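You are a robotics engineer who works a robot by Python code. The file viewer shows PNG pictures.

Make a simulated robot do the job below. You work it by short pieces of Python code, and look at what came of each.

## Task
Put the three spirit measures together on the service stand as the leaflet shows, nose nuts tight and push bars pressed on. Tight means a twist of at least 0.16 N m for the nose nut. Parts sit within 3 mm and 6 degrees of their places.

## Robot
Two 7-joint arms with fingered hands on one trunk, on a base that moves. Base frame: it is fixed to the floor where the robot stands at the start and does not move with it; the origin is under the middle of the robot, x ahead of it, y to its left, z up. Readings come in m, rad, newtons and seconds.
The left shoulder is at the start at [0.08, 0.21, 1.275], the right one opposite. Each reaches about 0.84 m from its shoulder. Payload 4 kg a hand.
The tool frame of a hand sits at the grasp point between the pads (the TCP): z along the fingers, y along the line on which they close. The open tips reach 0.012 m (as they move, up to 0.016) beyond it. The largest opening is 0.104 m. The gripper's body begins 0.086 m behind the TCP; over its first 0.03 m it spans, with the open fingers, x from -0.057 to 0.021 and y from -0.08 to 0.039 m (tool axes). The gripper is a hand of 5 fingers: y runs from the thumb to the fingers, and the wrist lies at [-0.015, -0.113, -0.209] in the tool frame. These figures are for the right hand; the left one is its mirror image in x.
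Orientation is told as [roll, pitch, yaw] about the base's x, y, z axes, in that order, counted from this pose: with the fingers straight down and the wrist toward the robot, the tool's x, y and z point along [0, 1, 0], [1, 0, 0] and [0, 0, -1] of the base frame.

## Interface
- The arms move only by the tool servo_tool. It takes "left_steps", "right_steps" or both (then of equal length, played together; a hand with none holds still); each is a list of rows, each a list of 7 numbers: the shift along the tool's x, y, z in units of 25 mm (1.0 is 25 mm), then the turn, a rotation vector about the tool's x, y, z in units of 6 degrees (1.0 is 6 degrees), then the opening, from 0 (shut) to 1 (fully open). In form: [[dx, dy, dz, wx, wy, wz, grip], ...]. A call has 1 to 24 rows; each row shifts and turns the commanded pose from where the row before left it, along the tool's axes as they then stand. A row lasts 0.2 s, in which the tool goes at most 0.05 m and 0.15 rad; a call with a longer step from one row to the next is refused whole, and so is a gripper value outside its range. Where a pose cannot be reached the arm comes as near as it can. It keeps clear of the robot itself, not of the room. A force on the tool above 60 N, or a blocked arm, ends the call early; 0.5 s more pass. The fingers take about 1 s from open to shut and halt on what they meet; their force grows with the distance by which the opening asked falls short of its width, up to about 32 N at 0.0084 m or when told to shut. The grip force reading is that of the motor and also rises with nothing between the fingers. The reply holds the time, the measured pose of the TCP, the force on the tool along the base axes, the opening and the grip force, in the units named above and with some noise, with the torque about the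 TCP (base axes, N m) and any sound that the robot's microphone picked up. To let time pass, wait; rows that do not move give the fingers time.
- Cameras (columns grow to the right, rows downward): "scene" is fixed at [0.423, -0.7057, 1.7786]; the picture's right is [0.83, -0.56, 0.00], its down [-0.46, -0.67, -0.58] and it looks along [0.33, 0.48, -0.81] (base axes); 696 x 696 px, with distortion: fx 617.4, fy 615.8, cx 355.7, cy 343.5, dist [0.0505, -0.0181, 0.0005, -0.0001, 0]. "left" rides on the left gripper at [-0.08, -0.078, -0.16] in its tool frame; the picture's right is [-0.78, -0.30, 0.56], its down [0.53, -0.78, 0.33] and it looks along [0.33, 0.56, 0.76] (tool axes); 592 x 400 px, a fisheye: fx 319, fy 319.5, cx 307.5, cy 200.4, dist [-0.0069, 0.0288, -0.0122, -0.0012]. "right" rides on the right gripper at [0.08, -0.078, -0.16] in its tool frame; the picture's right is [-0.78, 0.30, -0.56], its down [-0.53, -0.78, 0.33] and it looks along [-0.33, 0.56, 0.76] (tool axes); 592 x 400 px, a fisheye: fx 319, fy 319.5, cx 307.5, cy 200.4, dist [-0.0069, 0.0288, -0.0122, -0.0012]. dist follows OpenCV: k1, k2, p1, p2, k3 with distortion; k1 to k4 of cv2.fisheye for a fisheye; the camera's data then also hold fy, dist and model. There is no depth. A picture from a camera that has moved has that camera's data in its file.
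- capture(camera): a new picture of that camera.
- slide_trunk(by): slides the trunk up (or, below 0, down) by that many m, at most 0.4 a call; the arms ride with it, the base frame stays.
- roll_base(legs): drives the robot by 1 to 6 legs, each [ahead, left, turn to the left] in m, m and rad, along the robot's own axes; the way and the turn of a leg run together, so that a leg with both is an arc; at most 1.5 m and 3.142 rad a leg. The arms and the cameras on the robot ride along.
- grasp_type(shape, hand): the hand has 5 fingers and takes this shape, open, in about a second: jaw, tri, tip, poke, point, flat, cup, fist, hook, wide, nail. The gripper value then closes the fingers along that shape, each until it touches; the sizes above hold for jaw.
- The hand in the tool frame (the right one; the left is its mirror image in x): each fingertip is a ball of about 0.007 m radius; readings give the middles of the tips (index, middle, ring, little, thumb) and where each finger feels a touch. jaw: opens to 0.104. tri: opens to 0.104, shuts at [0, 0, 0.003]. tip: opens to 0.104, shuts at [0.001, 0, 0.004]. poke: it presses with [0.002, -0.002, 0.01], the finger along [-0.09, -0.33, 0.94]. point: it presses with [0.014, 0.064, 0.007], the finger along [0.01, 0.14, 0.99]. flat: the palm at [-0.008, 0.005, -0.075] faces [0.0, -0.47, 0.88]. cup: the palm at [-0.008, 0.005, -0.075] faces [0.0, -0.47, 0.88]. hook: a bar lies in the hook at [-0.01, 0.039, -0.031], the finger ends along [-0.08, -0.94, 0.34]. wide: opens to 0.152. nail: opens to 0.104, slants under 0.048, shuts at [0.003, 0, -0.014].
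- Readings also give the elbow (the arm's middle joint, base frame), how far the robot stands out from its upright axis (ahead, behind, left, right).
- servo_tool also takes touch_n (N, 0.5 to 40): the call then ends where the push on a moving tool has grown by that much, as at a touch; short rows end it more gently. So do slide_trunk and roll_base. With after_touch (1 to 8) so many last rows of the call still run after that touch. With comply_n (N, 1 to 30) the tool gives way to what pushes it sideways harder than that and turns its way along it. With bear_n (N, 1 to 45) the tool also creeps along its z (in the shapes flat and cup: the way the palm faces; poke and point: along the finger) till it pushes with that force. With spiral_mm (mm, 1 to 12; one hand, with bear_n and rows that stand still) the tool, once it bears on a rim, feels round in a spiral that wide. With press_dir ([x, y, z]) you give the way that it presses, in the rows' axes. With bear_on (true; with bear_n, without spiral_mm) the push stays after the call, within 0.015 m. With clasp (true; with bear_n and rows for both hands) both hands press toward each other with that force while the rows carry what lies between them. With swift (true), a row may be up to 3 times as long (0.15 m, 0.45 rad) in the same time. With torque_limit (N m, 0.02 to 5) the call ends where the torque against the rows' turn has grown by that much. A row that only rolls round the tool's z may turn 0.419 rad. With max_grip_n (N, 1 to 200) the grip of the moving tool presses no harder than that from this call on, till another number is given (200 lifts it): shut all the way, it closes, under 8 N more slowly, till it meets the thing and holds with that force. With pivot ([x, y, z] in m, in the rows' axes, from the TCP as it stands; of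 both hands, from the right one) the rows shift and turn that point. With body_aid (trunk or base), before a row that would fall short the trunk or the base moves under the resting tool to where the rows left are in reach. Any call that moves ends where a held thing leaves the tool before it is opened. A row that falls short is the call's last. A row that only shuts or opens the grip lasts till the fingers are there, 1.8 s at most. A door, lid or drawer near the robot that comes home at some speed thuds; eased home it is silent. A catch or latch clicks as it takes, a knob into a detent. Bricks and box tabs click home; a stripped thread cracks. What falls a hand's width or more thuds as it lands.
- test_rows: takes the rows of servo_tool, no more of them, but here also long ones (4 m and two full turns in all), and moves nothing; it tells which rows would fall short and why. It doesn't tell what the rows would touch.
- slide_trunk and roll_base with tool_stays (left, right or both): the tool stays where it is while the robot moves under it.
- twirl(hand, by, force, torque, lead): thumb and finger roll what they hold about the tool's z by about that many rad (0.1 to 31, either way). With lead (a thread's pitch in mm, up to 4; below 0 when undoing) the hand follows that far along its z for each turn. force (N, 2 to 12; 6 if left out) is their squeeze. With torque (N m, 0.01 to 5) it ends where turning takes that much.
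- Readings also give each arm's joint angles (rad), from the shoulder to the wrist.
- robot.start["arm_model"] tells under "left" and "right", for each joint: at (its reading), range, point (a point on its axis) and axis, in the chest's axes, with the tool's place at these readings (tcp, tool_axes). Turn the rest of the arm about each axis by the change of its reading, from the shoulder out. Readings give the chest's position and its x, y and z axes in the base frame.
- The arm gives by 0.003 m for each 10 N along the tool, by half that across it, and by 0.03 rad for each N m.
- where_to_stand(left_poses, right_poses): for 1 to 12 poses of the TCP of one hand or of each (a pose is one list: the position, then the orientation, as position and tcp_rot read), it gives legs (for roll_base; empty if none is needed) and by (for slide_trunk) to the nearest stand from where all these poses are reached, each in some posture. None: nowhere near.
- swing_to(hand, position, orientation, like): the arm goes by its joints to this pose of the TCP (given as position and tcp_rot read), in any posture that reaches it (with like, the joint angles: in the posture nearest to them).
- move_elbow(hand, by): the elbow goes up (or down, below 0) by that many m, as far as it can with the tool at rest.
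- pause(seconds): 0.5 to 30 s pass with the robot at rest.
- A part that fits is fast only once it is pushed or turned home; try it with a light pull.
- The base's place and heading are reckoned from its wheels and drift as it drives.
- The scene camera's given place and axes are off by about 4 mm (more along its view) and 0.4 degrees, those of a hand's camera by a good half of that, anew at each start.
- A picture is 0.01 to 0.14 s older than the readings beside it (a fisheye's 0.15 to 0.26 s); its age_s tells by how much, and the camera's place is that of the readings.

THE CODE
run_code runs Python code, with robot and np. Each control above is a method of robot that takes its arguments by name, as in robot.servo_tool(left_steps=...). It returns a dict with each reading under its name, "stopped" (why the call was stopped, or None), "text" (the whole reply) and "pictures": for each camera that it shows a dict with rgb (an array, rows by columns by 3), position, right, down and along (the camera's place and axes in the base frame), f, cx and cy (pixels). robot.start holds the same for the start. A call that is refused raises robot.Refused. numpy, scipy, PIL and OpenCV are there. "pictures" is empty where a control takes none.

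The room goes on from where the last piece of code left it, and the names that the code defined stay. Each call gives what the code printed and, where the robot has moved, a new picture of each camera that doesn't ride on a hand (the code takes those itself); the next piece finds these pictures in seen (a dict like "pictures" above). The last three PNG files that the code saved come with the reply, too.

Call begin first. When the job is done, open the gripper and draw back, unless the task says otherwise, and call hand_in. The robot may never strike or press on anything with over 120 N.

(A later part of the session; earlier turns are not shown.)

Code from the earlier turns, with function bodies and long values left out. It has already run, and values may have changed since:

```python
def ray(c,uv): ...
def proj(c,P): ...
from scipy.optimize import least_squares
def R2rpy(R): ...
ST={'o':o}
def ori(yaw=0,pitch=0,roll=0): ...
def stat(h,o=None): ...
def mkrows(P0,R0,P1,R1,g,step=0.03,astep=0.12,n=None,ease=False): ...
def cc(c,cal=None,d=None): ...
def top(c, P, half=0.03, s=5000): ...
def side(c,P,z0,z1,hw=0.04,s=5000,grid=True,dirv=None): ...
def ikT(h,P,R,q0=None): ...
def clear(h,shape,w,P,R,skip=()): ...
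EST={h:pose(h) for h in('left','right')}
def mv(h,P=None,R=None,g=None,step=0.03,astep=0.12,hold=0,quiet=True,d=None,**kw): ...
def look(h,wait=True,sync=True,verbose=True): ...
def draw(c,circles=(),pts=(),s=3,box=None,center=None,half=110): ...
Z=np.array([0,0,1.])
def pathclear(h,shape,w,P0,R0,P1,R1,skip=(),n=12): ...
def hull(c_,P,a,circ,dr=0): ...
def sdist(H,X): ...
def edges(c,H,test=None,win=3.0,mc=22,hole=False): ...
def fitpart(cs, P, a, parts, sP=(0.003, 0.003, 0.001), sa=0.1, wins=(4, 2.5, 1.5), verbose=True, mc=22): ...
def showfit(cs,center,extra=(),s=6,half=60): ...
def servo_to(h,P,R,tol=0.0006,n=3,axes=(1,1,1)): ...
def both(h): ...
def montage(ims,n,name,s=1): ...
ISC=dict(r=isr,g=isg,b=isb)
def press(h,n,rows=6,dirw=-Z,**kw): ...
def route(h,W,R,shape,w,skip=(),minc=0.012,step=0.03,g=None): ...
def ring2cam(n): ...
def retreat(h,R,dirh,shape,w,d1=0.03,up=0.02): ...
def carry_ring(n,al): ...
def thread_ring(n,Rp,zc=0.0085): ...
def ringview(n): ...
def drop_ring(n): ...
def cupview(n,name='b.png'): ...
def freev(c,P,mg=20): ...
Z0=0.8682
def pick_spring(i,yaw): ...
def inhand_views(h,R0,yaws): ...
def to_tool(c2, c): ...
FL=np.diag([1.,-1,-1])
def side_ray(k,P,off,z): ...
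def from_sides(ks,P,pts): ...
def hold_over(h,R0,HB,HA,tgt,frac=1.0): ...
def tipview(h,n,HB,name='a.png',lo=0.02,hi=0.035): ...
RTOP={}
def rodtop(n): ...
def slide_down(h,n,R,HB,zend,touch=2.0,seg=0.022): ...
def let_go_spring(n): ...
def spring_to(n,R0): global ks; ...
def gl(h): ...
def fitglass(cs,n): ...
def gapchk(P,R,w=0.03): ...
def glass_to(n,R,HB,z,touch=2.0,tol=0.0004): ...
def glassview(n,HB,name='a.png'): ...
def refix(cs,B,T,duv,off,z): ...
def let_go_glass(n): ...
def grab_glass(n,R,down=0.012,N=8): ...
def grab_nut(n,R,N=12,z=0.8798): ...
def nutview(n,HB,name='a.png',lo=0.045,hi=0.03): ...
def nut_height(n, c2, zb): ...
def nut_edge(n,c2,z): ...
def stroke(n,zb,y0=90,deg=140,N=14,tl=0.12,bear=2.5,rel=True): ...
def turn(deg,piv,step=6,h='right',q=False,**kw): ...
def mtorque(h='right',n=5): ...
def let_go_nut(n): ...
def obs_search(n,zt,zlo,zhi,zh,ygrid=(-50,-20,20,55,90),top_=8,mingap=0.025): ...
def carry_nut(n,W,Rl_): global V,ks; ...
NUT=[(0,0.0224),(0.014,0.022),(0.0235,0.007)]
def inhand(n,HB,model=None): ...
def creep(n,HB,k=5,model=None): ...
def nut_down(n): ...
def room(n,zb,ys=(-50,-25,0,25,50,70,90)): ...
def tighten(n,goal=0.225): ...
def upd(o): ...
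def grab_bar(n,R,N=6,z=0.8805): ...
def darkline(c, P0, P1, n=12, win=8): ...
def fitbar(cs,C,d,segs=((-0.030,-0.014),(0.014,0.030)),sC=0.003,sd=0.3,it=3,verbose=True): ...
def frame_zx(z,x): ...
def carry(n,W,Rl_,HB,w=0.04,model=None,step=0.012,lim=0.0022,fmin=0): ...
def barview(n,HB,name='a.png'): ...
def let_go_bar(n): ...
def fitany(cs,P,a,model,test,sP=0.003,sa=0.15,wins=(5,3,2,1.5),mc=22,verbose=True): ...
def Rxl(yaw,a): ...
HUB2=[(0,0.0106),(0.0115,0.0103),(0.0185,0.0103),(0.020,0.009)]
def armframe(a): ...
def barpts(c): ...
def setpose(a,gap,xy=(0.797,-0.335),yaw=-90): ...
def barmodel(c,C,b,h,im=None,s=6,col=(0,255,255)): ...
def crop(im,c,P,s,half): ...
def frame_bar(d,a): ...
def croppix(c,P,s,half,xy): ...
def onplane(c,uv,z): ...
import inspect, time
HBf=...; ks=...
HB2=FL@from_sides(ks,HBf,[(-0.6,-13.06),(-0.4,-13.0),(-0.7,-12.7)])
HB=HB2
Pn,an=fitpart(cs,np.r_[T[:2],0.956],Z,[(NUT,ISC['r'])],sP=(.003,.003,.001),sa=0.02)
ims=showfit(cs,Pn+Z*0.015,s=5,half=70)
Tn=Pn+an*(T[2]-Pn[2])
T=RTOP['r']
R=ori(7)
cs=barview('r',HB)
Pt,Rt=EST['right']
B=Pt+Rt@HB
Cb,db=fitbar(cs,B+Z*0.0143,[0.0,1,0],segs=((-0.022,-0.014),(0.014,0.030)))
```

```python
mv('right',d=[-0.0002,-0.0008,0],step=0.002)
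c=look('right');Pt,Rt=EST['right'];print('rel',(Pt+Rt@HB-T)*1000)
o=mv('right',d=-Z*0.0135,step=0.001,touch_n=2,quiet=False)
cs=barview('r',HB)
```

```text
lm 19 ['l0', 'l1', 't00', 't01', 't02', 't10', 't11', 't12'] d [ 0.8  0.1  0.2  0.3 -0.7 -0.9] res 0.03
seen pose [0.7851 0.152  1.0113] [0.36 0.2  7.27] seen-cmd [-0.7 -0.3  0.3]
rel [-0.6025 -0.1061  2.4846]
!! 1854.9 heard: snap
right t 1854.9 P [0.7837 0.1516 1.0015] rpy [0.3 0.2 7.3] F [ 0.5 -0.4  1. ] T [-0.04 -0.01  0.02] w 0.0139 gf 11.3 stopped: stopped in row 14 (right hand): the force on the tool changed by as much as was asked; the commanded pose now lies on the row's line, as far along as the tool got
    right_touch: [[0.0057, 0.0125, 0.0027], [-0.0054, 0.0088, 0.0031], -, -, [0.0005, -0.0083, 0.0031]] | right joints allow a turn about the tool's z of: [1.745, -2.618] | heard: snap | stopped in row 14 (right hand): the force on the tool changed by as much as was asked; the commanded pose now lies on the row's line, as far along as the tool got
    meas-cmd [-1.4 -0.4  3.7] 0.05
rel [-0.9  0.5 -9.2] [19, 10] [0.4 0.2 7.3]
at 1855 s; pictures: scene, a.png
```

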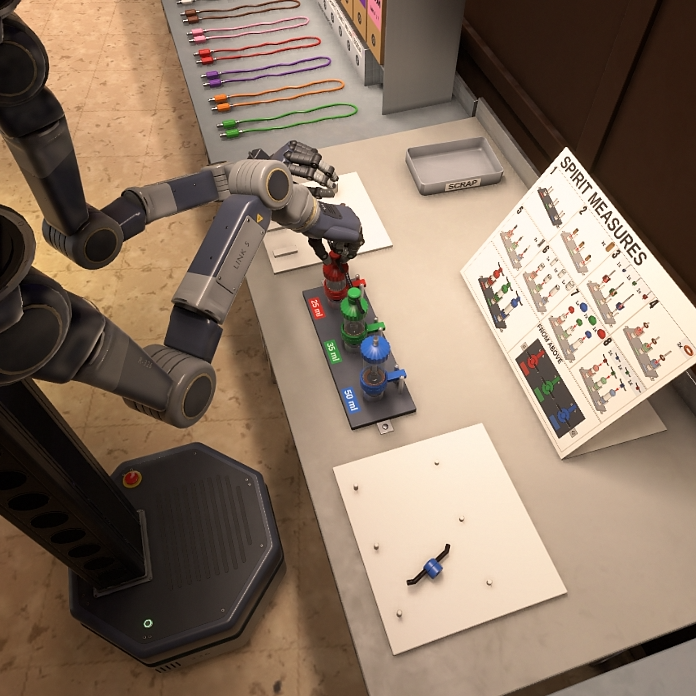

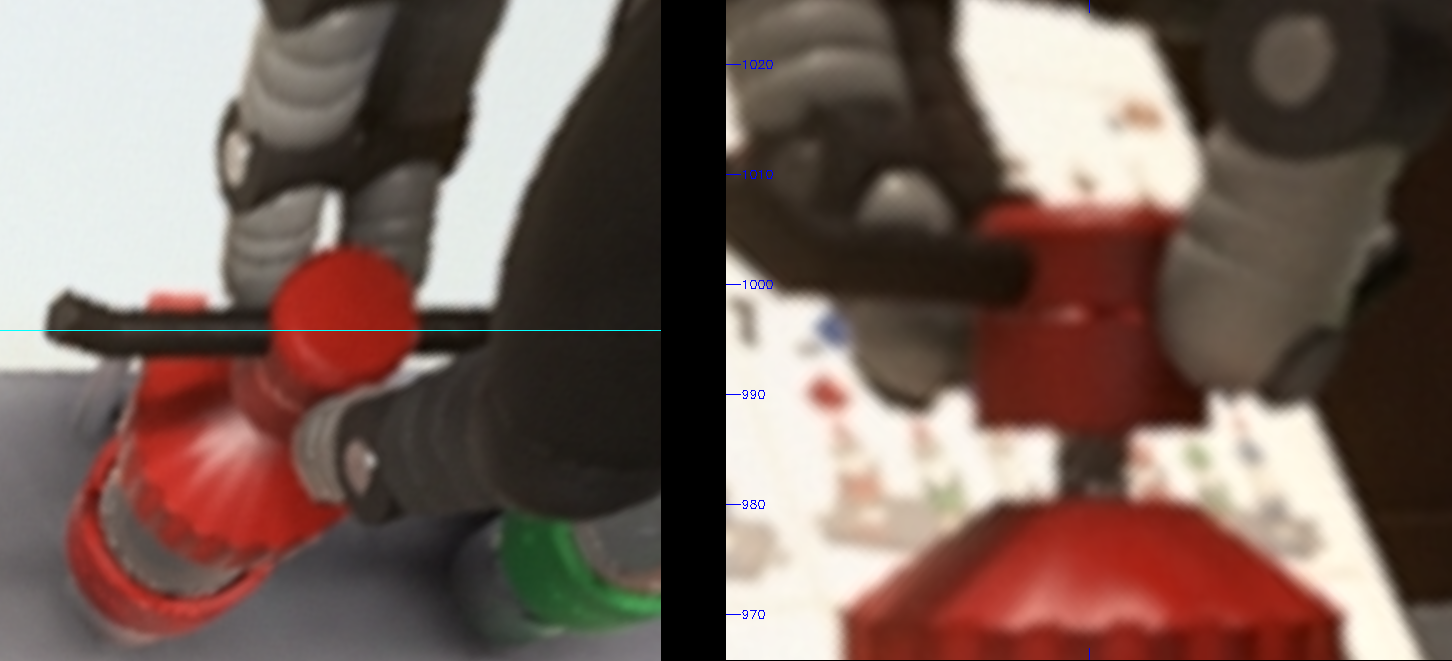

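```python
press('right',8,8)
cs=both('right');Pt,Rt=EST['right'];print('rel',(Pt+Rt@HB-T)*1000);i1=side(cs[1],T,T[2]-0.04,T[2]+0.02,0.03,9000)
o=mv('right',d=Z*0.0045,step=0.001,touch_n=12,quiet=False)
cs=both('right');Pt,Rt=EST['right'];print('rel',(Pt+Rt@HB-T)*1000);i2=side(cs[1],T,T[2]-0.04,T[2]+0.02,0.03,9000)
stat('right')
montage([i1,i2],2,'a.png')
```

```text
right t 1857.1 P [0.7854 0.1517 0.9981] rpy [ 0.5 -0.3  7.4] F [-0.9  0.4  7.2] T [-0.04 -0.02 -0.02] w 0.0142 gf 14.4 stopped: None
    left_mean force: [-0.07, -0.11, 0.03] | right_mean force: [0.11, 0.03, 6.29] | right_touch: [[0.0061, 0.0109, 0.0033], [-0.0058, 0.0087, 0.0048], -, -, [0.0011, -0.0091, 0.0027]] | right joints allow a turn about the tool's z of: [1.745, -2.618]
rel [  0.1681   0.4171 -11.0315]
right t 1859.1 P [0.7844 0.1514 0.9977] rpy [0.4 0.2 7. ] F [ 0.3 -0.5  1.9] T [-0.01 -0.02  0.04] w 0.0138 gf 14.2 stopped: None
    right_touch: [[0.0063, 0.0114, 0.0029], [-0.0055, 0.009, 0.0049], -, -, [0.001, -0.009, 0.0025]] | right joints allow a turn about the tool's z of: [1.745, -2.618]
    meas-cmd [-1.4 -1.1 -4.5] 0.53
rel [ -0.6642   0.598  -10.446 ]
right t 1859.7 P [0.7844 0.1516 0.9977] rpy [0.4 0.2 7. ] F [0.5 0.1 1.5] T [-0.01 -0.02 -0.01] w 0.0138 gf 14.3 stopped: None
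    left_mean force: [0.04, 0.1, -0.28] | right_mean force: [0.26, -0.4, 1.85] | right_touch: [[0.0061, 0.0103, 0.0035], [-0.0066, 0.0088, 0.005], -, -, [0.0017, -0.0088, 0.0017]]
at 1860 s; pictures: scene, a.png
```

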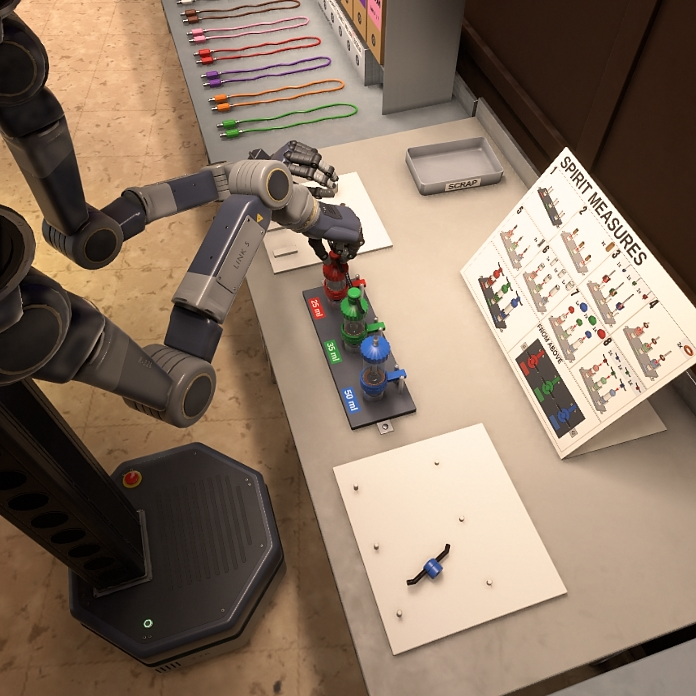

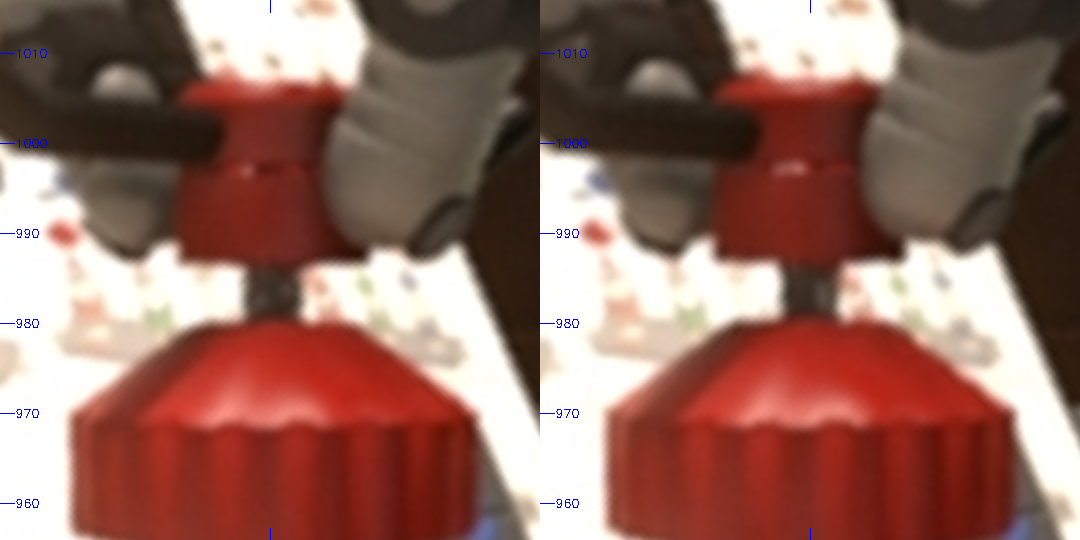

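```python
o=mv('right',d=Z*0.003,step=0.001,quiet=False)
cs=both('right');Pt,Rt=EST['right'];print('rel',(Pt+Rt@HB-T)*1000);i3=side(cs[1],T,T[2]-0.04,T[2]+0.02,0.03,9000)
stat('right')
montage([i2,i3],2,'a.png')
```

```text
right t 1860.9 P [0.7855 0.1514 1.0007] rpy [0.3 0.3 7. ] F [ 1.3 -0.9 -1. ] T [-0.01 -0.01 -0.03] w 0.0149 gf 9.7 stopped: None
    right_touch: [[0.0058, 0.0117, 0.0025], [-0.0058, 0.0091, 0.0034], -, -, [0.0013, -0.0092, 0.0025]] | right joints allow a turn about the tool's z of: [1.745, -2.618]
    meas-cmd [ 0.4 -1.3 -0.7] 0.15
rel [-0.4791  0.7947 -8.5861]
right t 1861.4 P [0.7856 0.1516 1.001 ] rpy [0.5 0.3 7. ] F [ 0.2 -0.6 -1.4] T [-0.05 -0.02 -0.02] w 0.0147 gf 9.7 stopped: None
    left_mean force: [-0.04, -0.19, -0.26] | right_mean force: [0.24, -0.2, -1.24] | right_touch: [[0.0065, 0.0113, 0.0029], [-0.0051, 0.0094, 0.0037], -, -, [0.0008, -0.0089, 0.0028]]
at 1861 s; pictures: scene, a.png
```

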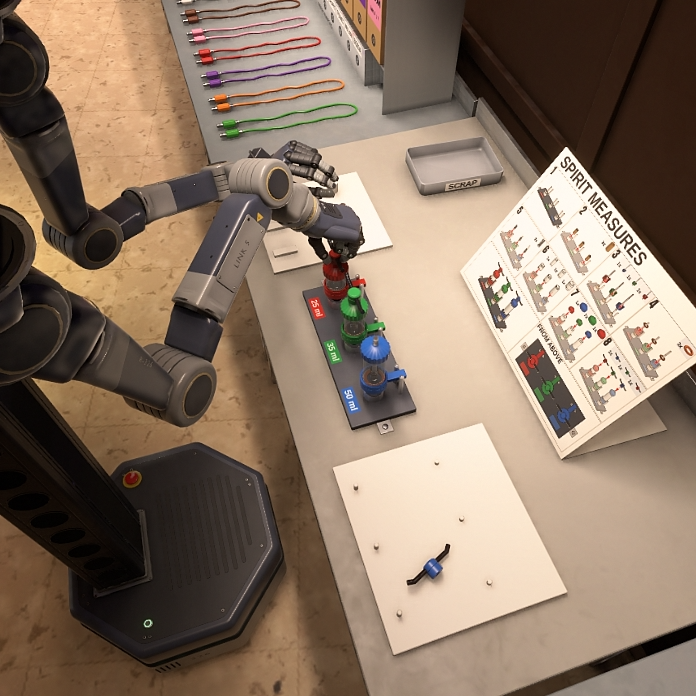

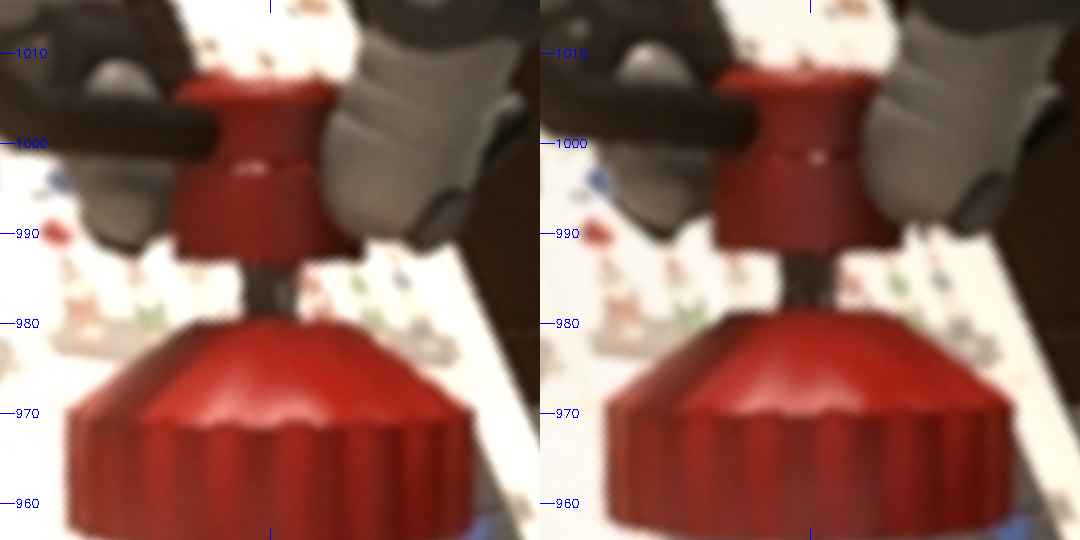

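```python
press('right',3,8)
cs=let_go_bar('r')
Cb,db=fitbar(cs,T+Z*0.005,[0.0,1,0],segs=((-0.030,-0.014),(0.014,0.030)))
```

```text
right t 1863.2 P [0.7857 0.1525 0.9984] rpy [0.4 0.1 7.1] F [-0.5 -0.3  3.4] T [0.02 0.02 0.03] w 0.0145 gf 14.1 stopped: None
    left_mean force: [0.11, -0.16, 0.03] | right_mean force: [-0.25, -0.22, 1.98] | right_touch: [[0.0059, 0.0106, 0.0018], [-0.007, 0.009, 0.0049], -, -, [0.0004, -0.0094, 0.0026]] | right joints allow a turn about the tool's z of: [1.745, -2.618]
bar [0.7863 0.154  1.0003] [-0.0039  1.      0.0005] az 90.2 el 0.0 n 38 med mm 0.08
at 1868 s; pictures: scene, a.png
```

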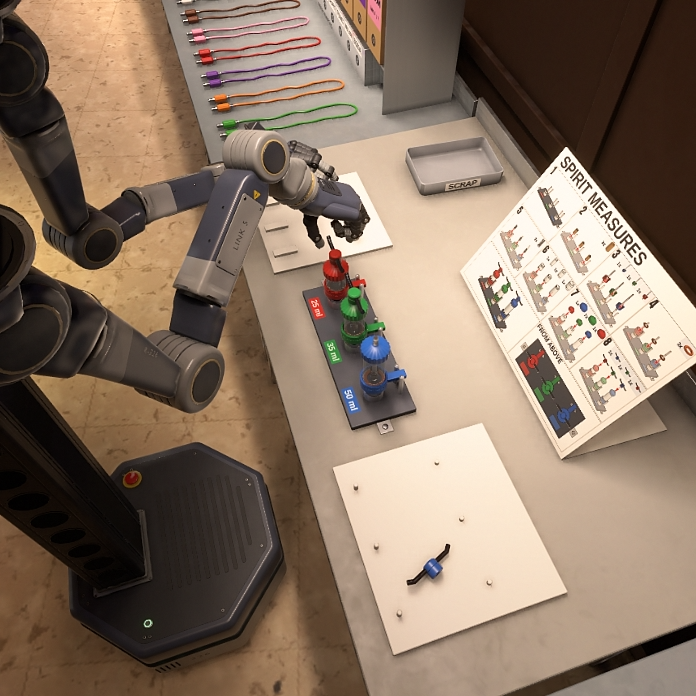

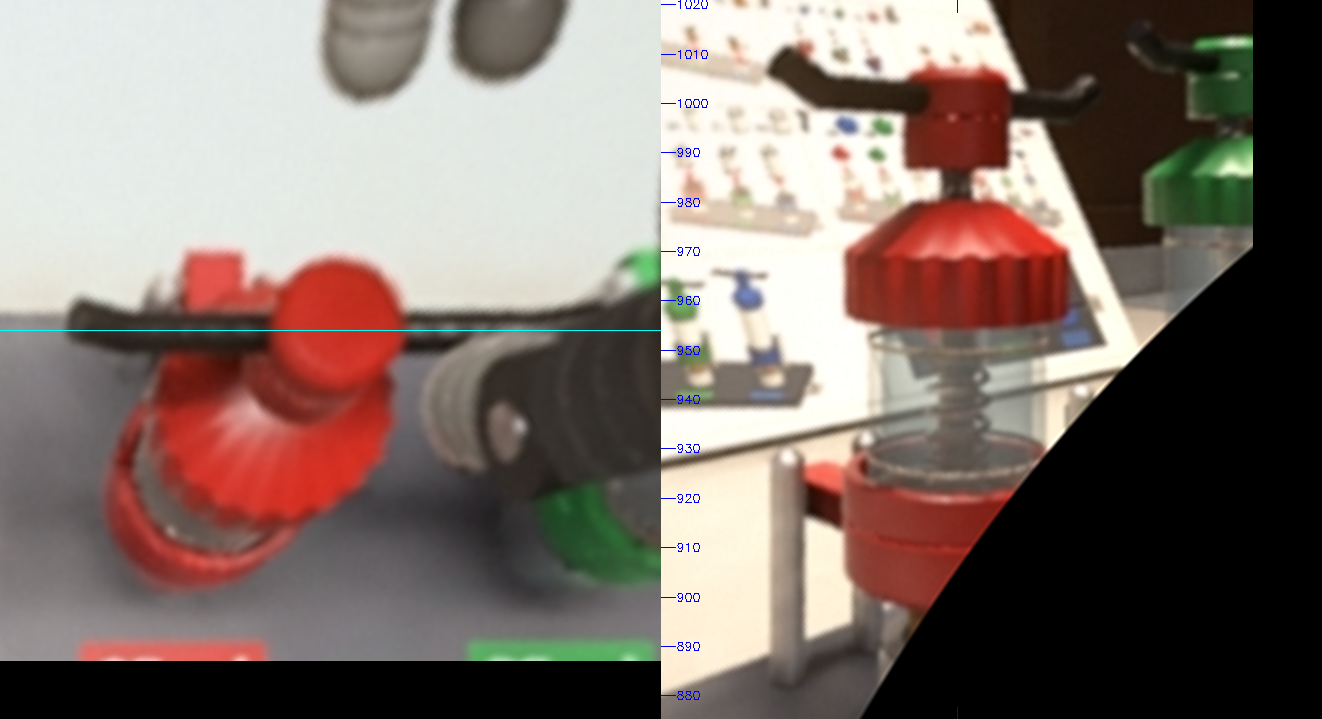

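```python
am=robot.start['arm_model']['right'];print([ (j['range']) for j in am['joints']] if 'joints' in am else am)
T=RTOP['b']
print(np.round(ST['o']['right_joint angles'],2))
for a in (-60,-72):
  q=None
  for yaw in (-30,-60,-90,-110,-130,-150,-165,-180,-190):
    R=Rxl(yaw,a);P=T+Z*0.02+R[:,0]*0.0268-R[:,2]*0.0033
    q,e,mg,pts=ikT('right',P,R,q);print(a,yaw,round(e,4),round(mg,2),np.round(q,2),np.round(pts[3],2),np.round(pts[5],2),clear('right','tri',0.005,P-Z*0.013,R)[:2])
```

```text
{'at': [0.7772, 0.8793, -0.28152, 1.84377, 0.588, -2.01289, -0.08465], 'range': [[-1.8675, 1.8675], [-1.15192, 2.16421], [-2.56563, 2.56563], [0.03491, 2.56563], [-2.86234, 2.86234], [-2.00713, 2.00713], [-3.00197, 3.00197]], 'point': [[0.0761, -0.2086, 0.0705], [0.0763, -0.2087, 0.0005], [0.1259, -0.2574, -0.0567], [0.229, -0.3663, -0.205], [0.2589, -0.362, -0.1117], [0.3523, -0.3776, 0.069], [0.3947, -0.3776, 0.0133]], 'axis': [[0.0029, -0.001, -1.0], [-0.7012, -0.7129, -0.0013], [0.551, -0.5408, -0.6356], [-0.548, -0.8089, 0.2132], [0.4576, -0.0765, 0.8859], [-0.0675, -0.9964, -0.0512], [0.6057, -0.0002, -0.7957]], 'slides': [False, False, False, False, False, False, False], 'tcp': [0.4668, -0.3626, -0.1397], 'tool_axes': [[0.0002, 1.0, 0.0], [1.0, -0.0002, 0.0048], [0.0048, 0.0, -1.0]]}
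[-0.66  0.54 -0.17  1.52 -0.31 -1.54  0.64]
-60 -30 0.0 0.4 [ 0.37  1.35 -1.6   0.9   1.77 -1.61  1.04] [ 0.66 -0.28  1.3 ] [ 0.9  -0.11  1.26] (np.float64(0.008), 'bodyb')
-60 -60 0.0 0.54 [ 0.61  1.29 -1.56  1.16  1.71 -1.47  1.56] [ 0.62 -0.34  1.28] [ 0.86 -0.16  1.26] (np.float64(0.0081), 'bodyb')
-60 -90 0.0 0.68 [ 0.83  1.19 -1.55  1.46  1.53 -1.32  2.15] [ 0.57 -0.37  1.26] [ 0.8  -0.18  1.26] (np.float64(0.0081), 'bodyb')
-60 -110 0.0 0.47 [ 0.93  0.97 -1.41  1.65  1.2  -1.41  2.54] [ 0.52 -0.36  1.2 ] [ 0.75 -0.18  1.26] (np.float64(0.008), 'bodyb')
-60 -130 0.0 0.23 [ 0.59  0.42 -0.7   1.81  0.55 -1.78  2.59] [ 0.48 -0.23  1.09] [ 0.71 -0.16  1.26] (np.float64(0.0079), 'bodyb')
-60 -150 0.0 0.64 [-1.08  1.36  1.86  1.92 -0.86 -1.34  1.62] [0.52 0.11 1.31] [ 0.68 -0.13  1.26] (np.float64(0.0078), 'bodyb')
-60 -165 0.0 0.6 [-1.21  1.37  1.89  1.97 -0.88 -1.2   1.94] [0.48 0.13 1.31] [ 0.67 -0.1   1.26] (np.float64(0.0078), 'bodyb')
-60 -180 0.0 0.57 [-1.29  1.46  1.94  1.96 -1.   -0.99  2.27] [0.46 0.14 1.34] [ 0.66 -0.07  1.26] (np.float64(0.0077), 'bodyb')
-60 -190 0.0 0.47 [-1.32  1.53  1.99  1.94 -1.13 -0.86  2.53] [0.45 0.14 1.36] [ 0.66 -0.05  1.26] (np.float64(0.0076), 'bodyb')
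-72 -30 0.0 0.24 [ 0.26  1.3  -1.55  0.59  1.86 -1.76  0.86] [ 0.67 -0.25  1.29] [ 0.94 -0.13  1.23] (np.float64(0.0055), 'nutOnb')
-72 -60 0.0 0.47 [ 0.6   1.21 -1.49  0.99  1.83 -1.53  1.39] [ 0.61 -0.33  1.26] [ 0.88 -0.2   1.23] (np.float64(0.0055), 'nutOnb')
-72 -90 0.0 0.7 [ 0.91  1.06 -1.48  1.39  1.62 -1.31  1.95] [ 0.54 -0.37  1.22] [ 0.8  -0.22  1.23] (np.float64(0.0055), 'nutOnb')
-72 -110 0.0 0.66 [ 1.05  0.79 -1.35  1.64  1.23 -1.35  2.32] [ 0.48 -0.35  1.15] [ 0.74 -0.22  1.23] (np.float64(0.0054), 'nutOnb')
-72 -130 0.0 0.39 [ 0.62  0.24 -0.57  1.85  0.6  -1.62  2.39] [ 0.43 -0.2   1.07] [ 0.69 -0.19  1.23] (np.float64(0.0054), 'nutOnb')
-72 -150 0.0 0.57 [-1.11  1.24  1.96  2.   -0.47 -1.39  1.49] [0.51 0.11 1.28] [ 0.65 -0.15  1.23] (np.float64(0.0053), 'nutOnb')
-72 -165 0.0 0.52 [-1.27  1.3   2.03  2.05 -0.48 -1.13  1.76] [0.46 0.13 1.29] [ 0.63 -0.11  1.23] (np.float64(0.0052), 'nutOnb')
-72 -180 0.0 0.45 [-1.37  1.45  2.11  2.04 -0.58 -0.8   2.  ] [0.44 0.14 1.34] [ 0.62 -0.07  1.23] (np.float64(0.0052), 'nutOnb')
-72 -190 0.0 0.39 [-1.38  1.57  2.18  2.   -0.71 -0.56  2.18] [0.44 0.14 1.38] [ 0.62 -0.04  1.23] (np.float64(0.0052), 'nutOnb')
at 1868 s; pictures: none, as the robot has not moved
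```

```python
P0,R0=EST['right']
Hb=np.array([0.765,-0.352,Z0+0.0106])
route('right',[np.r_[P0[:2],1.11],np.array([0.78,-0.25,1.11]),Hb+np.array([0.02,-0.03,0.075])],[R0,ori(-20),ori(-20)],'tri',0.036,g=0.5,step=0.025)
CB=[look('right')]
for y,dxy in ((-75,(0.0,-0.03)),(35,(0.03,-0.01))):
    route('right',[Hb+np.r_[dxy,0.06]],[ori(y)],'tri',0.05,step=0.02);CB.append(look('right'))
montage([croppix(c,proj(cc(c),Hb),60,5) if False else top(c,Hb,0.06,5000) for c in CB],3,'a.png')
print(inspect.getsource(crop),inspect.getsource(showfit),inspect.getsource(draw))
```

```text
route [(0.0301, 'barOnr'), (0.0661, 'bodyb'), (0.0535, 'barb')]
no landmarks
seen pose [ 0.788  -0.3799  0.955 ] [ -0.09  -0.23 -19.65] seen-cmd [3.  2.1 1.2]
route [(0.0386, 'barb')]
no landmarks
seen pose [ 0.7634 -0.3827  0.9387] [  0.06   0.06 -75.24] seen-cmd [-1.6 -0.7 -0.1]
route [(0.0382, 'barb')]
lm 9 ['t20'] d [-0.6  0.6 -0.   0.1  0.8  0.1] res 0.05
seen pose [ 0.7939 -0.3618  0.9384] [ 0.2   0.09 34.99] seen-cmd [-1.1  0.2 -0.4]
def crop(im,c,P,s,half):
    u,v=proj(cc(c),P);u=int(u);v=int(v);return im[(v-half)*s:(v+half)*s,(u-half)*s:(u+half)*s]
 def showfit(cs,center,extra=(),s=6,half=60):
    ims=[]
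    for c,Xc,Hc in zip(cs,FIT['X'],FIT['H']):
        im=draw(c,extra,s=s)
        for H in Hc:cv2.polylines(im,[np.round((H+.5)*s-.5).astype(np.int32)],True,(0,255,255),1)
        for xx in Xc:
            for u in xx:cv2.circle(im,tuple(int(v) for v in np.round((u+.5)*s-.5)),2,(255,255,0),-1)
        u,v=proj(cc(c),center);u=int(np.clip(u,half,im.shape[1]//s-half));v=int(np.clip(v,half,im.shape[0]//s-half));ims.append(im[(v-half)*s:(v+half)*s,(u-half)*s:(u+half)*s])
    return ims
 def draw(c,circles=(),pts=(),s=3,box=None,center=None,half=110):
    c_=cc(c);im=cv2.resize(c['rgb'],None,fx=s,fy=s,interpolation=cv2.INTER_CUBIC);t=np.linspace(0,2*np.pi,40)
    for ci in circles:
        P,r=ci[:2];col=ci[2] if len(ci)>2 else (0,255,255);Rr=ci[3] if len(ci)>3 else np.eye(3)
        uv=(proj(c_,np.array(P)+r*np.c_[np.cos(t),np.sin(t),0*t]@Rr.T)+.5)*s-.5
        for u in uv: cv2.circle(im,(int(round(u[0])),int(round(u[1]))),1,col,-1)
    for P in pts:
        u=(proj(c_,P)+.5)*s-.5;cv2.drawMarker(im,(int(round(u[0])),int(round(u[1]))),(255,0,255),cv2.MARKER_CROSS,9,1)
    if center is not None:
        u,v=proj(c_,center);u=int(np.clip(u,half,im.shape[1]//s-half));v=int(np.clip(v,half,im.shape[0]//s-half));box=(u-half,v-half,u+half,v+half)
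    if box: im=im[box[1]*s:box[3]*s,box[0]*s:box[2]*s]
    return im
at 1883 s; pictures: scene, a.png
```

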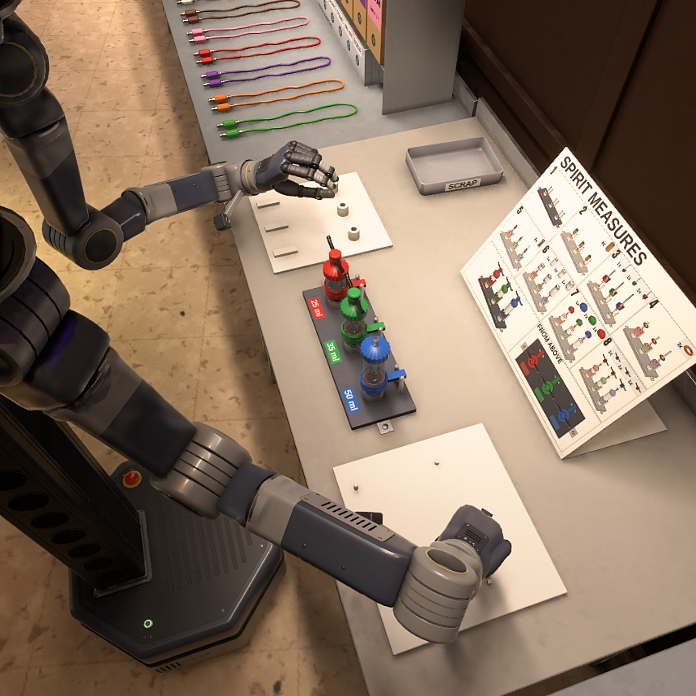

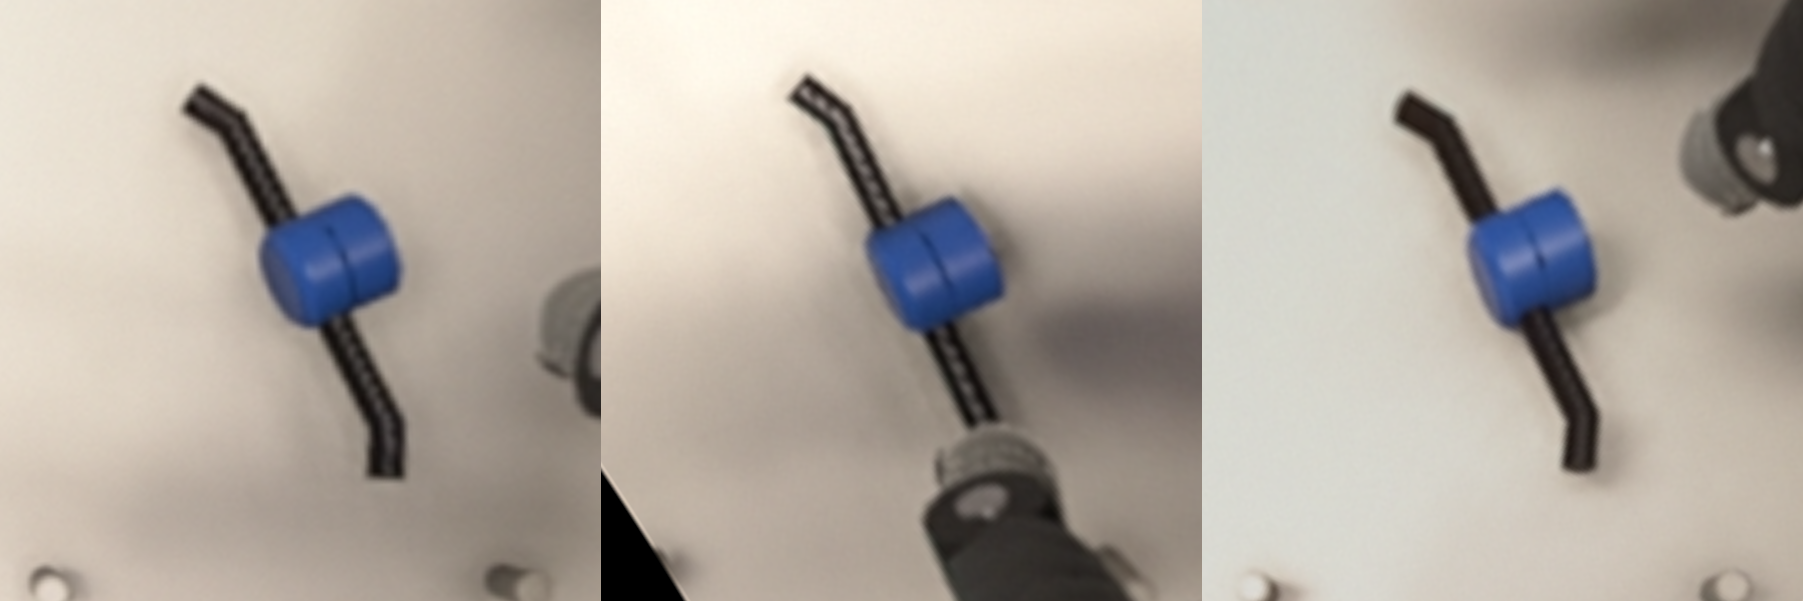

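```python
h0=np.array([np.cos(np.radians(118)),np.sin(np.radians(118)),0]);b0=np.array([np.cos(np.radians(28)),np.sin(np.radians(28)),0])
C0=np.array([0.7705,-0.3535,Z0+0.0106])
Pf,hf=fitany(CB,C0-h0*0.0143,h0,HUB2,ISC['b'])
Cb,db=fitbar(CB,Pf+hf*0.0143,b0)
print('hub-based centre',Pf+hf*0.0143)
montage([crop(barmodel(c,Cb,db,hf,s=4),c,Cb,4,70) for c in CB],3,'a.png')
for sgn in (1,-1):
  for a in (0,-10,-20,-28):
    d=-db;R=frame_bar(d,a)   # tool y toward hub top?
    P=Cb+sgn*db*0.0268-R[:,2]*0.0033
    q,e,mg,pts=ikT('right',P,R,np.array([0.7,0.8,-0.3,1.3,0.3,-1.6,-2.0]))
    print(sgn,a,round(R[:,1]@hf,2),round(e,4),round(mg,2),np.round(q,2),np.round(pts[3],2),np.round(pts[5],2))
T=RTOP['b']
for a in (62,70,78,85):
  for sx in (1,-1):
    R=Rxl(0,a);P=T+Z*0.02+sx*R[:,0]*0.0268-R[:,2]*0.0033
    q,e,mg,pts=ikT('right',P,R,np.array([0.7,0.8,-0.3,1.3,0.3,-1.,0]));print(a,sx,round(e,4),round(mg,2),np.round(q,2),np.round(pts[3],2),np.round(pts[5],2),clear('right','tri',0.005,P-Z*0.015,R))
```

```text
fit [ 0.7762 -0.3664  0.8798] [-0.3902  0.9202 -0.0308] az 113.0 el -1.8 [71, 72, 57] 0.39
bar [ 0.7713 -0.3546  0.8751] [ 0.9016  0.4057 -0.1499] az 24.2 el -8.6 n 72 med mm 0.02
hub-based centre [ 0.7706 -0.3533  0.8794]
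1 0 1.0 0.0255 0.0 [ 0.51  1.08 -0.6   0.03  0.87 -1.66 -2.49] [ 0.61 -0.29  1.21] [ 0.86 -0.41  1.09]
1 -10 0.99 0.0004 0.03 [ 0.49  1.08 -0.96  0.07  1.13 -1.57 -2.43] [ 0.61 -0.29  1.22] [ 0.87 -0.39  1.1 ]
1 -20 0.95 0.0 0.5 [ 0.7   1.03 -1.44  0.54  1.35 -1.46 -2.14] [ 0.58 -0.34  1.21] [ 0.86 -0.35  1.1 ]
1 -28 0.9 0.0 0.61 [ 0.78  1.02 -1.52  0.74  1.24 -1.4  -1.98] [ 0.56 -0.35  1.21] [ 0.84 -0.32  1.11]
-1 0 1.0 0.0018 0.0 [ 0.6   1.07 -0.87  0.03  1.08 -1.71 -2.56] [ 0.6  -0.31  1.21] [ 0.83 -0.45  1.09]
-1 -10 0.99 0.0 0.43 [ 0.85  1.05 -1.51  0.55  1.51 -1.57 -2.26] [ 0.55 -0.36  1.22] [ 0.82 -0.41  1.1 ]
-1 -20 0.95 0.0 0.54 [ 0.96  1.04 -1.62  0.82  1.39 -1.46 -2.07] [ 0.53 -0.38  1.22] [ 0.81 -0.38  1.11]
-1 -28 0.9 0.0 0.6 [ 1.01  1.03 -1.67  0.98  1.25 -1.4  -1.93] [ 0.51 -0.38  1.21] [ 0.79 -0.34  1.12]
62 1 0.0 0.83 [-0.27 -0.32 -0.24  1.7   0.92  0.61 -0.99] [ 0.28 -0.19  1.09] [ 0.55 -0.05  1.05] (np.float64(0.0124), 'bodyb', array([-0.009,  0.01 ,  0.004]))
62 -1 0.0 0.75 [-0.27 -0.4  -0.05  1.75  0.7   0.49 -0.71] [ 0.26 -0.19  1.1 ] [ 0.55 -0.1   1.05] (np.float64(0.0123), 'bodyb', array([0.009, 0.01 , 0.004]))
70 1 0.0 0.86 [-0.28 -0.3  -0.23  1.57  0.67  0.77 -0.74] [ 0.29 -0.19  1.09] [ 0.55 -0.05  1.02] (np.float64(0.0114), 'nutOnb', array([-0.   , -0.018, -0.009]))
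70 -1 0.0 0.78 [-0.26 -0.37 -0.05  1.62  0.47  0.69 -0.48] [ 0.27 -0.19  1.09] [ 0.55 -0.1   1.02] (np.float64(0.0113), 'nutOnb', array([-0.   , -0.018, -0.009]))
78 1 0.0 0.89 [-0.07 -0.26 -0.36  1.42  0.42  0.94 -0.53] [ 0.3  -0.17  1.08] [ 0.56 -0.05  0.99] (np.float64(0.0079), 'nutOnb', array([-0.   , -0.023, -0.015]))
78 -1 0.0 0.84 [-0.13 -0.32 -0.12  1.47  0.27  0.89 -0.32] [ 0.28 -0.17  1.09] [ 0.56 -0.1   0.99] (np.float64(0.0079), 'nutOnb', array([-0.   , -0.023, -0.015]))
85 1 0.0 0.91 [ 0.21 -0.23 -0.55  1.28  0.24  1.1  -0.39] [ 0.31 -0.15  1.08] [ 0.57 -0.05  0.96] (np.float64(0.0051), 'nutOnb', array([-0.   , -0.023, -0.015]))
85 -1 0.0 0.89 [ 0.04 -0.26 -0.23  1.33  0.14  1.07 -0.22] [ 0.3  -0.16  1.08] [ 0.57 -0.1   0.96] (np.float64(0.005), 'nutOnb', array([-0.   , -0.023, -0.015]))
at 1883 s; pictures: a.png
```

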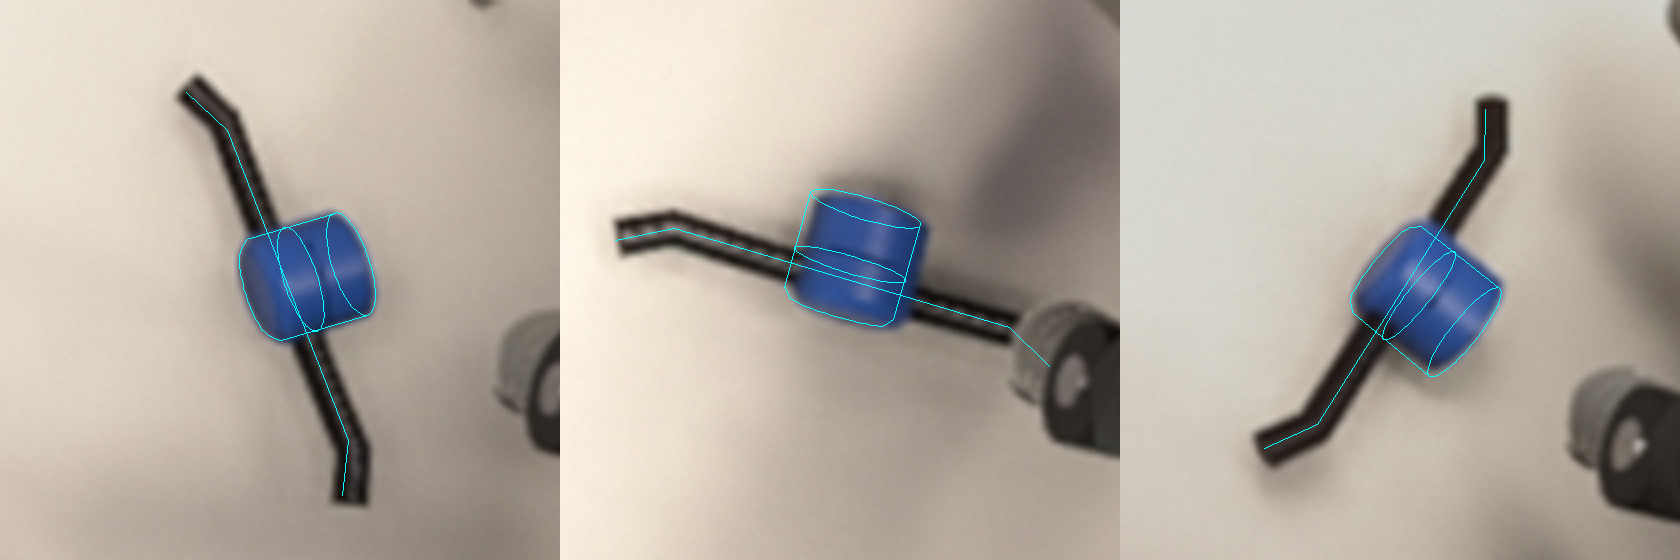

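```python
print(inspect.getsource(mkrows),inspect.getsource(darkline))
def fitlying(cs,C,az,el,zfix=True,verbose=True,segs=((-0.030,-0.014),(0.014,0.030))):
    # bar lying on its side: centre C (bar axis at hub axis), bar azimuth az, elevation el; hub top at az+90
    x0=np.r_[C,np.radians(az),np.radians(el)];x=x0.copy();ks=[cc(c) for c in cs]
    def un(x):
        b=np.array([np.cos(x[3])*np.cos(x[4]),np.sin(x[3])*np.cos(x[4]),np.sin(x[4])]);h=np.array([-np.sin(x[3]),np.cos(x[3]),0]);return x[:3],b,h
    for it,win in enumerate((5,3,2)):
        Cc,b,h=un(x)
        X=[edges(c,hull(k,Cc-h*0.0143,h,HUB2),ISC['b'],win,22) for c,k in zip(cs,ks)]
        ob=[]
        for c,k in zip(cs,ks):
            for a_,b_ in segs:
                U=darkline(c,Cc+b*a_,Cc+b*b_,win=9)
                if len(U):ob+=[(k['position'],ray(k,u_)) for u_ in U]
        O=np.array([o_[0] for o_ in ob]);D=np.array([o_[1] for o_ in ob])
        def f(x):
            Cc,b,h=un(x);N=np.cross(D,b);N/=np.linalg.norm(N,axis=1)[:,None]
            return np.concatenate([sdist(hull(k,Cc-h*0.0143,h,HUB2),xx)/0.7 for k,xx in zip(ks,X) if len(xx)]+[((O-Cc)*N).sum(1)/0.0003,(x-x0)/np.r_[.004,.004,0.00002 if zfix else .004,.2,.01]])
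        x=least_squares(f,x,loss='soft_l1',x_scale=[1e-3]*3+[.02,.02]).x
    Cc,b,h=un(x)
    if verbose:print('lying',Cc,np.degrees(x[3:]).round(1),[len(k) for k in X],len(ob),np.median(abs(f(x))).round(2))
    return Cc,b,h
Cb,db,hb=fitlying(CB,np.r_[0.7706,-0.3535,Z0+0.0106],24,-9.3)
for c in CB:fitlying([c],Cb,24,-9.3)
A0=-16
Rg=frame_bar(-db,A0);Gt=np.array([0,-0.0006,0.0033])
Pg=Cb-db*0.0263-Rg@Gt
print(Pg,np.degrees(R2rpy(Rg)),Rg[:,1]@hb)
P0,R0=EST['right']
Rm=ori(75)
rows=mkrows(P0,R0,Pg+Z*0.06,Rm,0.16,0.02,0.12)+mkrows(Pg+Z*0.06,Rm,Pg+Z*0.045,Rg,0.16,0.02,0.12)
print(len(rows),robot.test_rows(right_steps=rows)['text'])
print(pathclear('right','tri',0.03,P0,R0,Pg+Z*0.06,Rm),pathclear('right','tri',0.03,Pg+Z*0.06,Rm,Pg+Z*0.045,Rg),clear('right','tri',0.0166,Pg,Rg,skip=('barb',)))
```

```text
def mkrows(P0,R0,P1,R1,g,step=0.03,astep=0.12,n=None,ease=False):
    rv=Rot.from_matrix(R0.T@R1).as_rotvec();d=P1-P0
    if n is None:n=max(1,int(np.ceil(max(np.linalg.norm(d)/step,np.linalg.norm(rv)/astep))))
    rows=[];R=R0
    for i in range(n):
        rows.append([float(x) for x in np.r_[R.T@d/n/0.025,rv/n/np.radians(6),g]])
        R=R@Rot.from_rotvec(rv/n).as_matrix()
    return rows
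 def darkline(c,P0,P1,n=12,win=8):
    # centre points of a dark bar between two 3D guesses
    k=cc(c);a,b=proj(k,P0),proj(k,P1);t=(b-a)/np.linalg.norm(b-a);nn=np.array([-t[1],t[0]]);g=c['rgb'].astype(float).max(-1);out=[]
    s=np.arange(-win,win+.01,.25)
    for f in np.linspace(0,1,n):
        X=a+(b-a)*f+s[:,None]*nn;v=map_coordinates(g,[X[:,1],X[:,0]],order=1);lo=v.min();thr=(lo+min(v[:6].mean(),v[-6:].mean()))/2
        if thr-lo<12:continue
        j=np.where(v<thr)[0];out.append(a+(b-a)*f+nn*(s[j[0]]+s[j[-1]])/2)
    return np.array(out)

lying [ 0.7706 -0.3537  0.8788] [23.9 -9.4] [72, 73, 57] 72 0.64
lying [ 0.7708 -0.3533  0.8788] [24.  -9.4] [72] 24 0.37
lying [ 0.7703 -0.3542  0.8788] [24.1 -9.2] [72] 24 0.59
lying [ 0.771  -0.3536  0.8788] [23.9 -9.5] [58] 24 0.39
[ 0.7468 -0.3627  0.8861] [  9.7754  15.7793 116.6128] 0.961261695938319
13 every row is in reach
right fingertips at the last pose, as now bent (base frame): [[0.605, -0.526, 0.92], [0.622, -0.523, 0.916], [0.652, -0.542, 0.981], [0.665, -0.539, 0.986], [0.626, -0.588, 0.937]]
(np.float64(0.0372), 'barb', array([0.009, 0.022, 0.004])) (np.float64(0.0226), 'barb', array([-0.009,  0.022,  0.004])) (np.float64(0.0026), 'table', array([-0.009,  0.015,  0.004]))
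at 1883 s; pictures: scene
```

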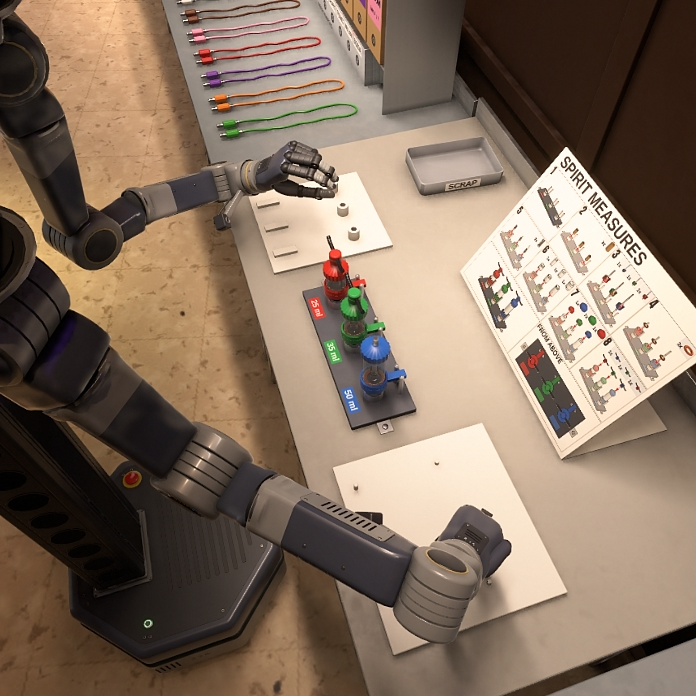

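```python
mv('right',Pg+Z*0.06,Rm,g=0.3,step=0.02)
mv('right',Pg+Z*0.045,Rg,g=0.3,step=0.02,astep=0.1,quiet=False)
c=look('right');print(np.round(ST['o']['right_joint angles'],2))
C1,b1,h1=fitlying([c],Cb,24,-9.3)
montage([c['rgb'],crop(barmodel(c,C1,b1,h1,s=4),c,Cb,4,70)],2,'a.png')
```

```text
right t 1886.6 P [ 0.7494 -0.3638  0.9316] rpy [  9.9  16.  116.7] F [ 0.4  0.  -0.4] T [-0.02 -0.02 -0.01] w 0.0313 gf 0.1 stopped: None
    right joints allow a turn about the tool's z of: [5.411, -1.222]
    meas-cmd [ 2.7 -1.1  0.5] 0.26
lm 2 ['l1', 'l2'] d [-0.3 -0.4 -0.4 -0.1  0.   0.2] res 0.1
seen pose [ 0.7486 -0.3641  0.9308] [  9.85  15.91 116.66] seen-cmd [ 1.8 -1.4 -0.2]
[ 0.59  0.72 -0.2   0.89  0.26 -1.98 -2.37]
lying [ 0.7716 -0.3538  0.8788] [23.6 -9.3] [39] 18 0.26
at 1887 s; pictures: scene, a.png
```

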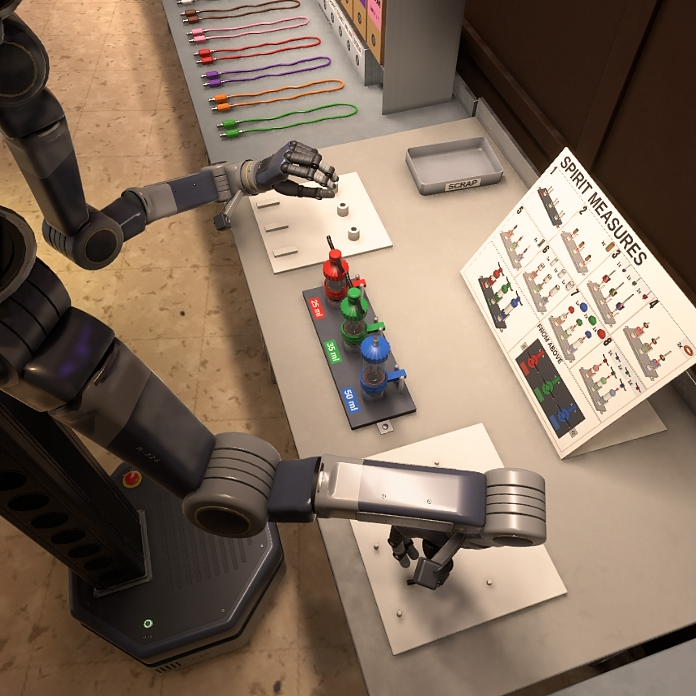

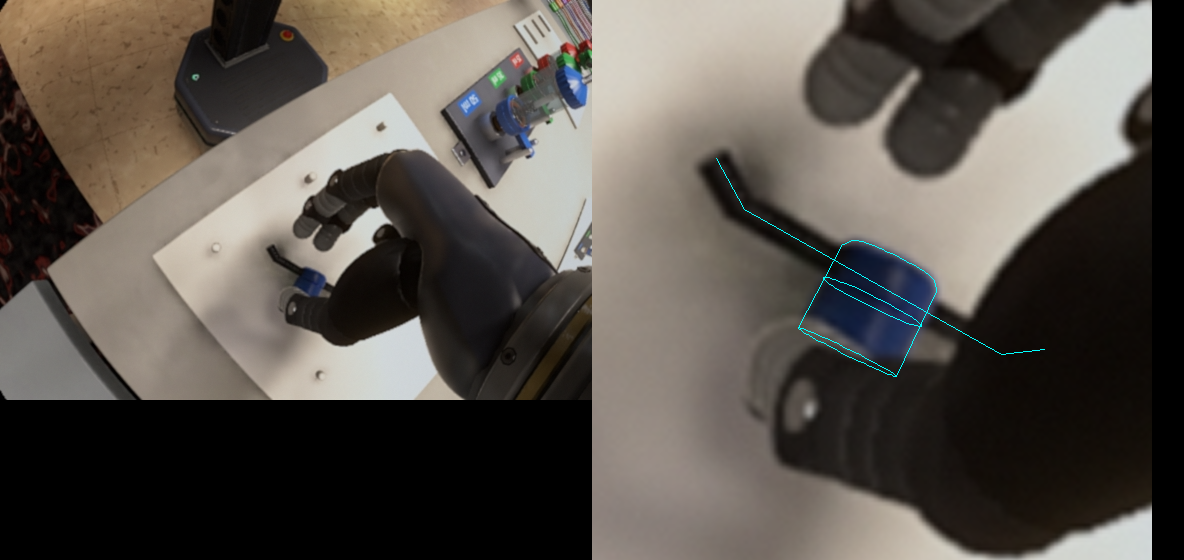

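```python
o=upd(robot.move_elbow(hand='right',by=0.04));print(np.round(o['right_joint angles'],2))
Cb=(Cb+C1)/2;Pg=Cb-db*0.0263-Rg@Gt
c=look('right')
mv('right',Pg+Z*0.025,Rg,g=0.17,step=0.008)
c=servo_to('right',Pg+Z*0.014,Rg,0.0007,3);print(c['nlm'],np.round(ST['o']['right_joint angles'],2),ST['o']['right_fingertips'])
C1,b1,h1=fitlying([c],Cb,24,-9.3)
montage([crop(barmodel(c,C1,b1,h1,s=5),c,Cb-db*0.02,5,70)],1,'a.png')
```

```text
[ 0.9   0.87 -0.98  0.89  0.9  -1.83 -2.13]
lm 2 ['l1', 'l2'] d [ 0.1 -0.4 -0.4 -0.1 -0.  -0.1] res 0.09
seen pose [ 0.7489 -0.3642  0.9307] [  9.78  15.91 116.6 ] seen-cmd [ 0.3 -0.1 -0.1]
servo err mm [-0.5 -0.3  0.3] tries 2
2 [ 0.87  0.85 -0.98  0.81  0.88 -1.76 -2.18] [[0.0082, 0.0161, 0.0034], [-0.0096, 0.016, 0.0044], [-0.0251, -0.007, -0.0556], [-0.0352, -0.008, -0.0617], [-0.0002, -0.0165, 0.0025]]
lying [ 0.7729 -0.353   0.8788] [23.9 -9.3] [15] 12 0.49
at 1894 s; pictures: scene, a.png
```

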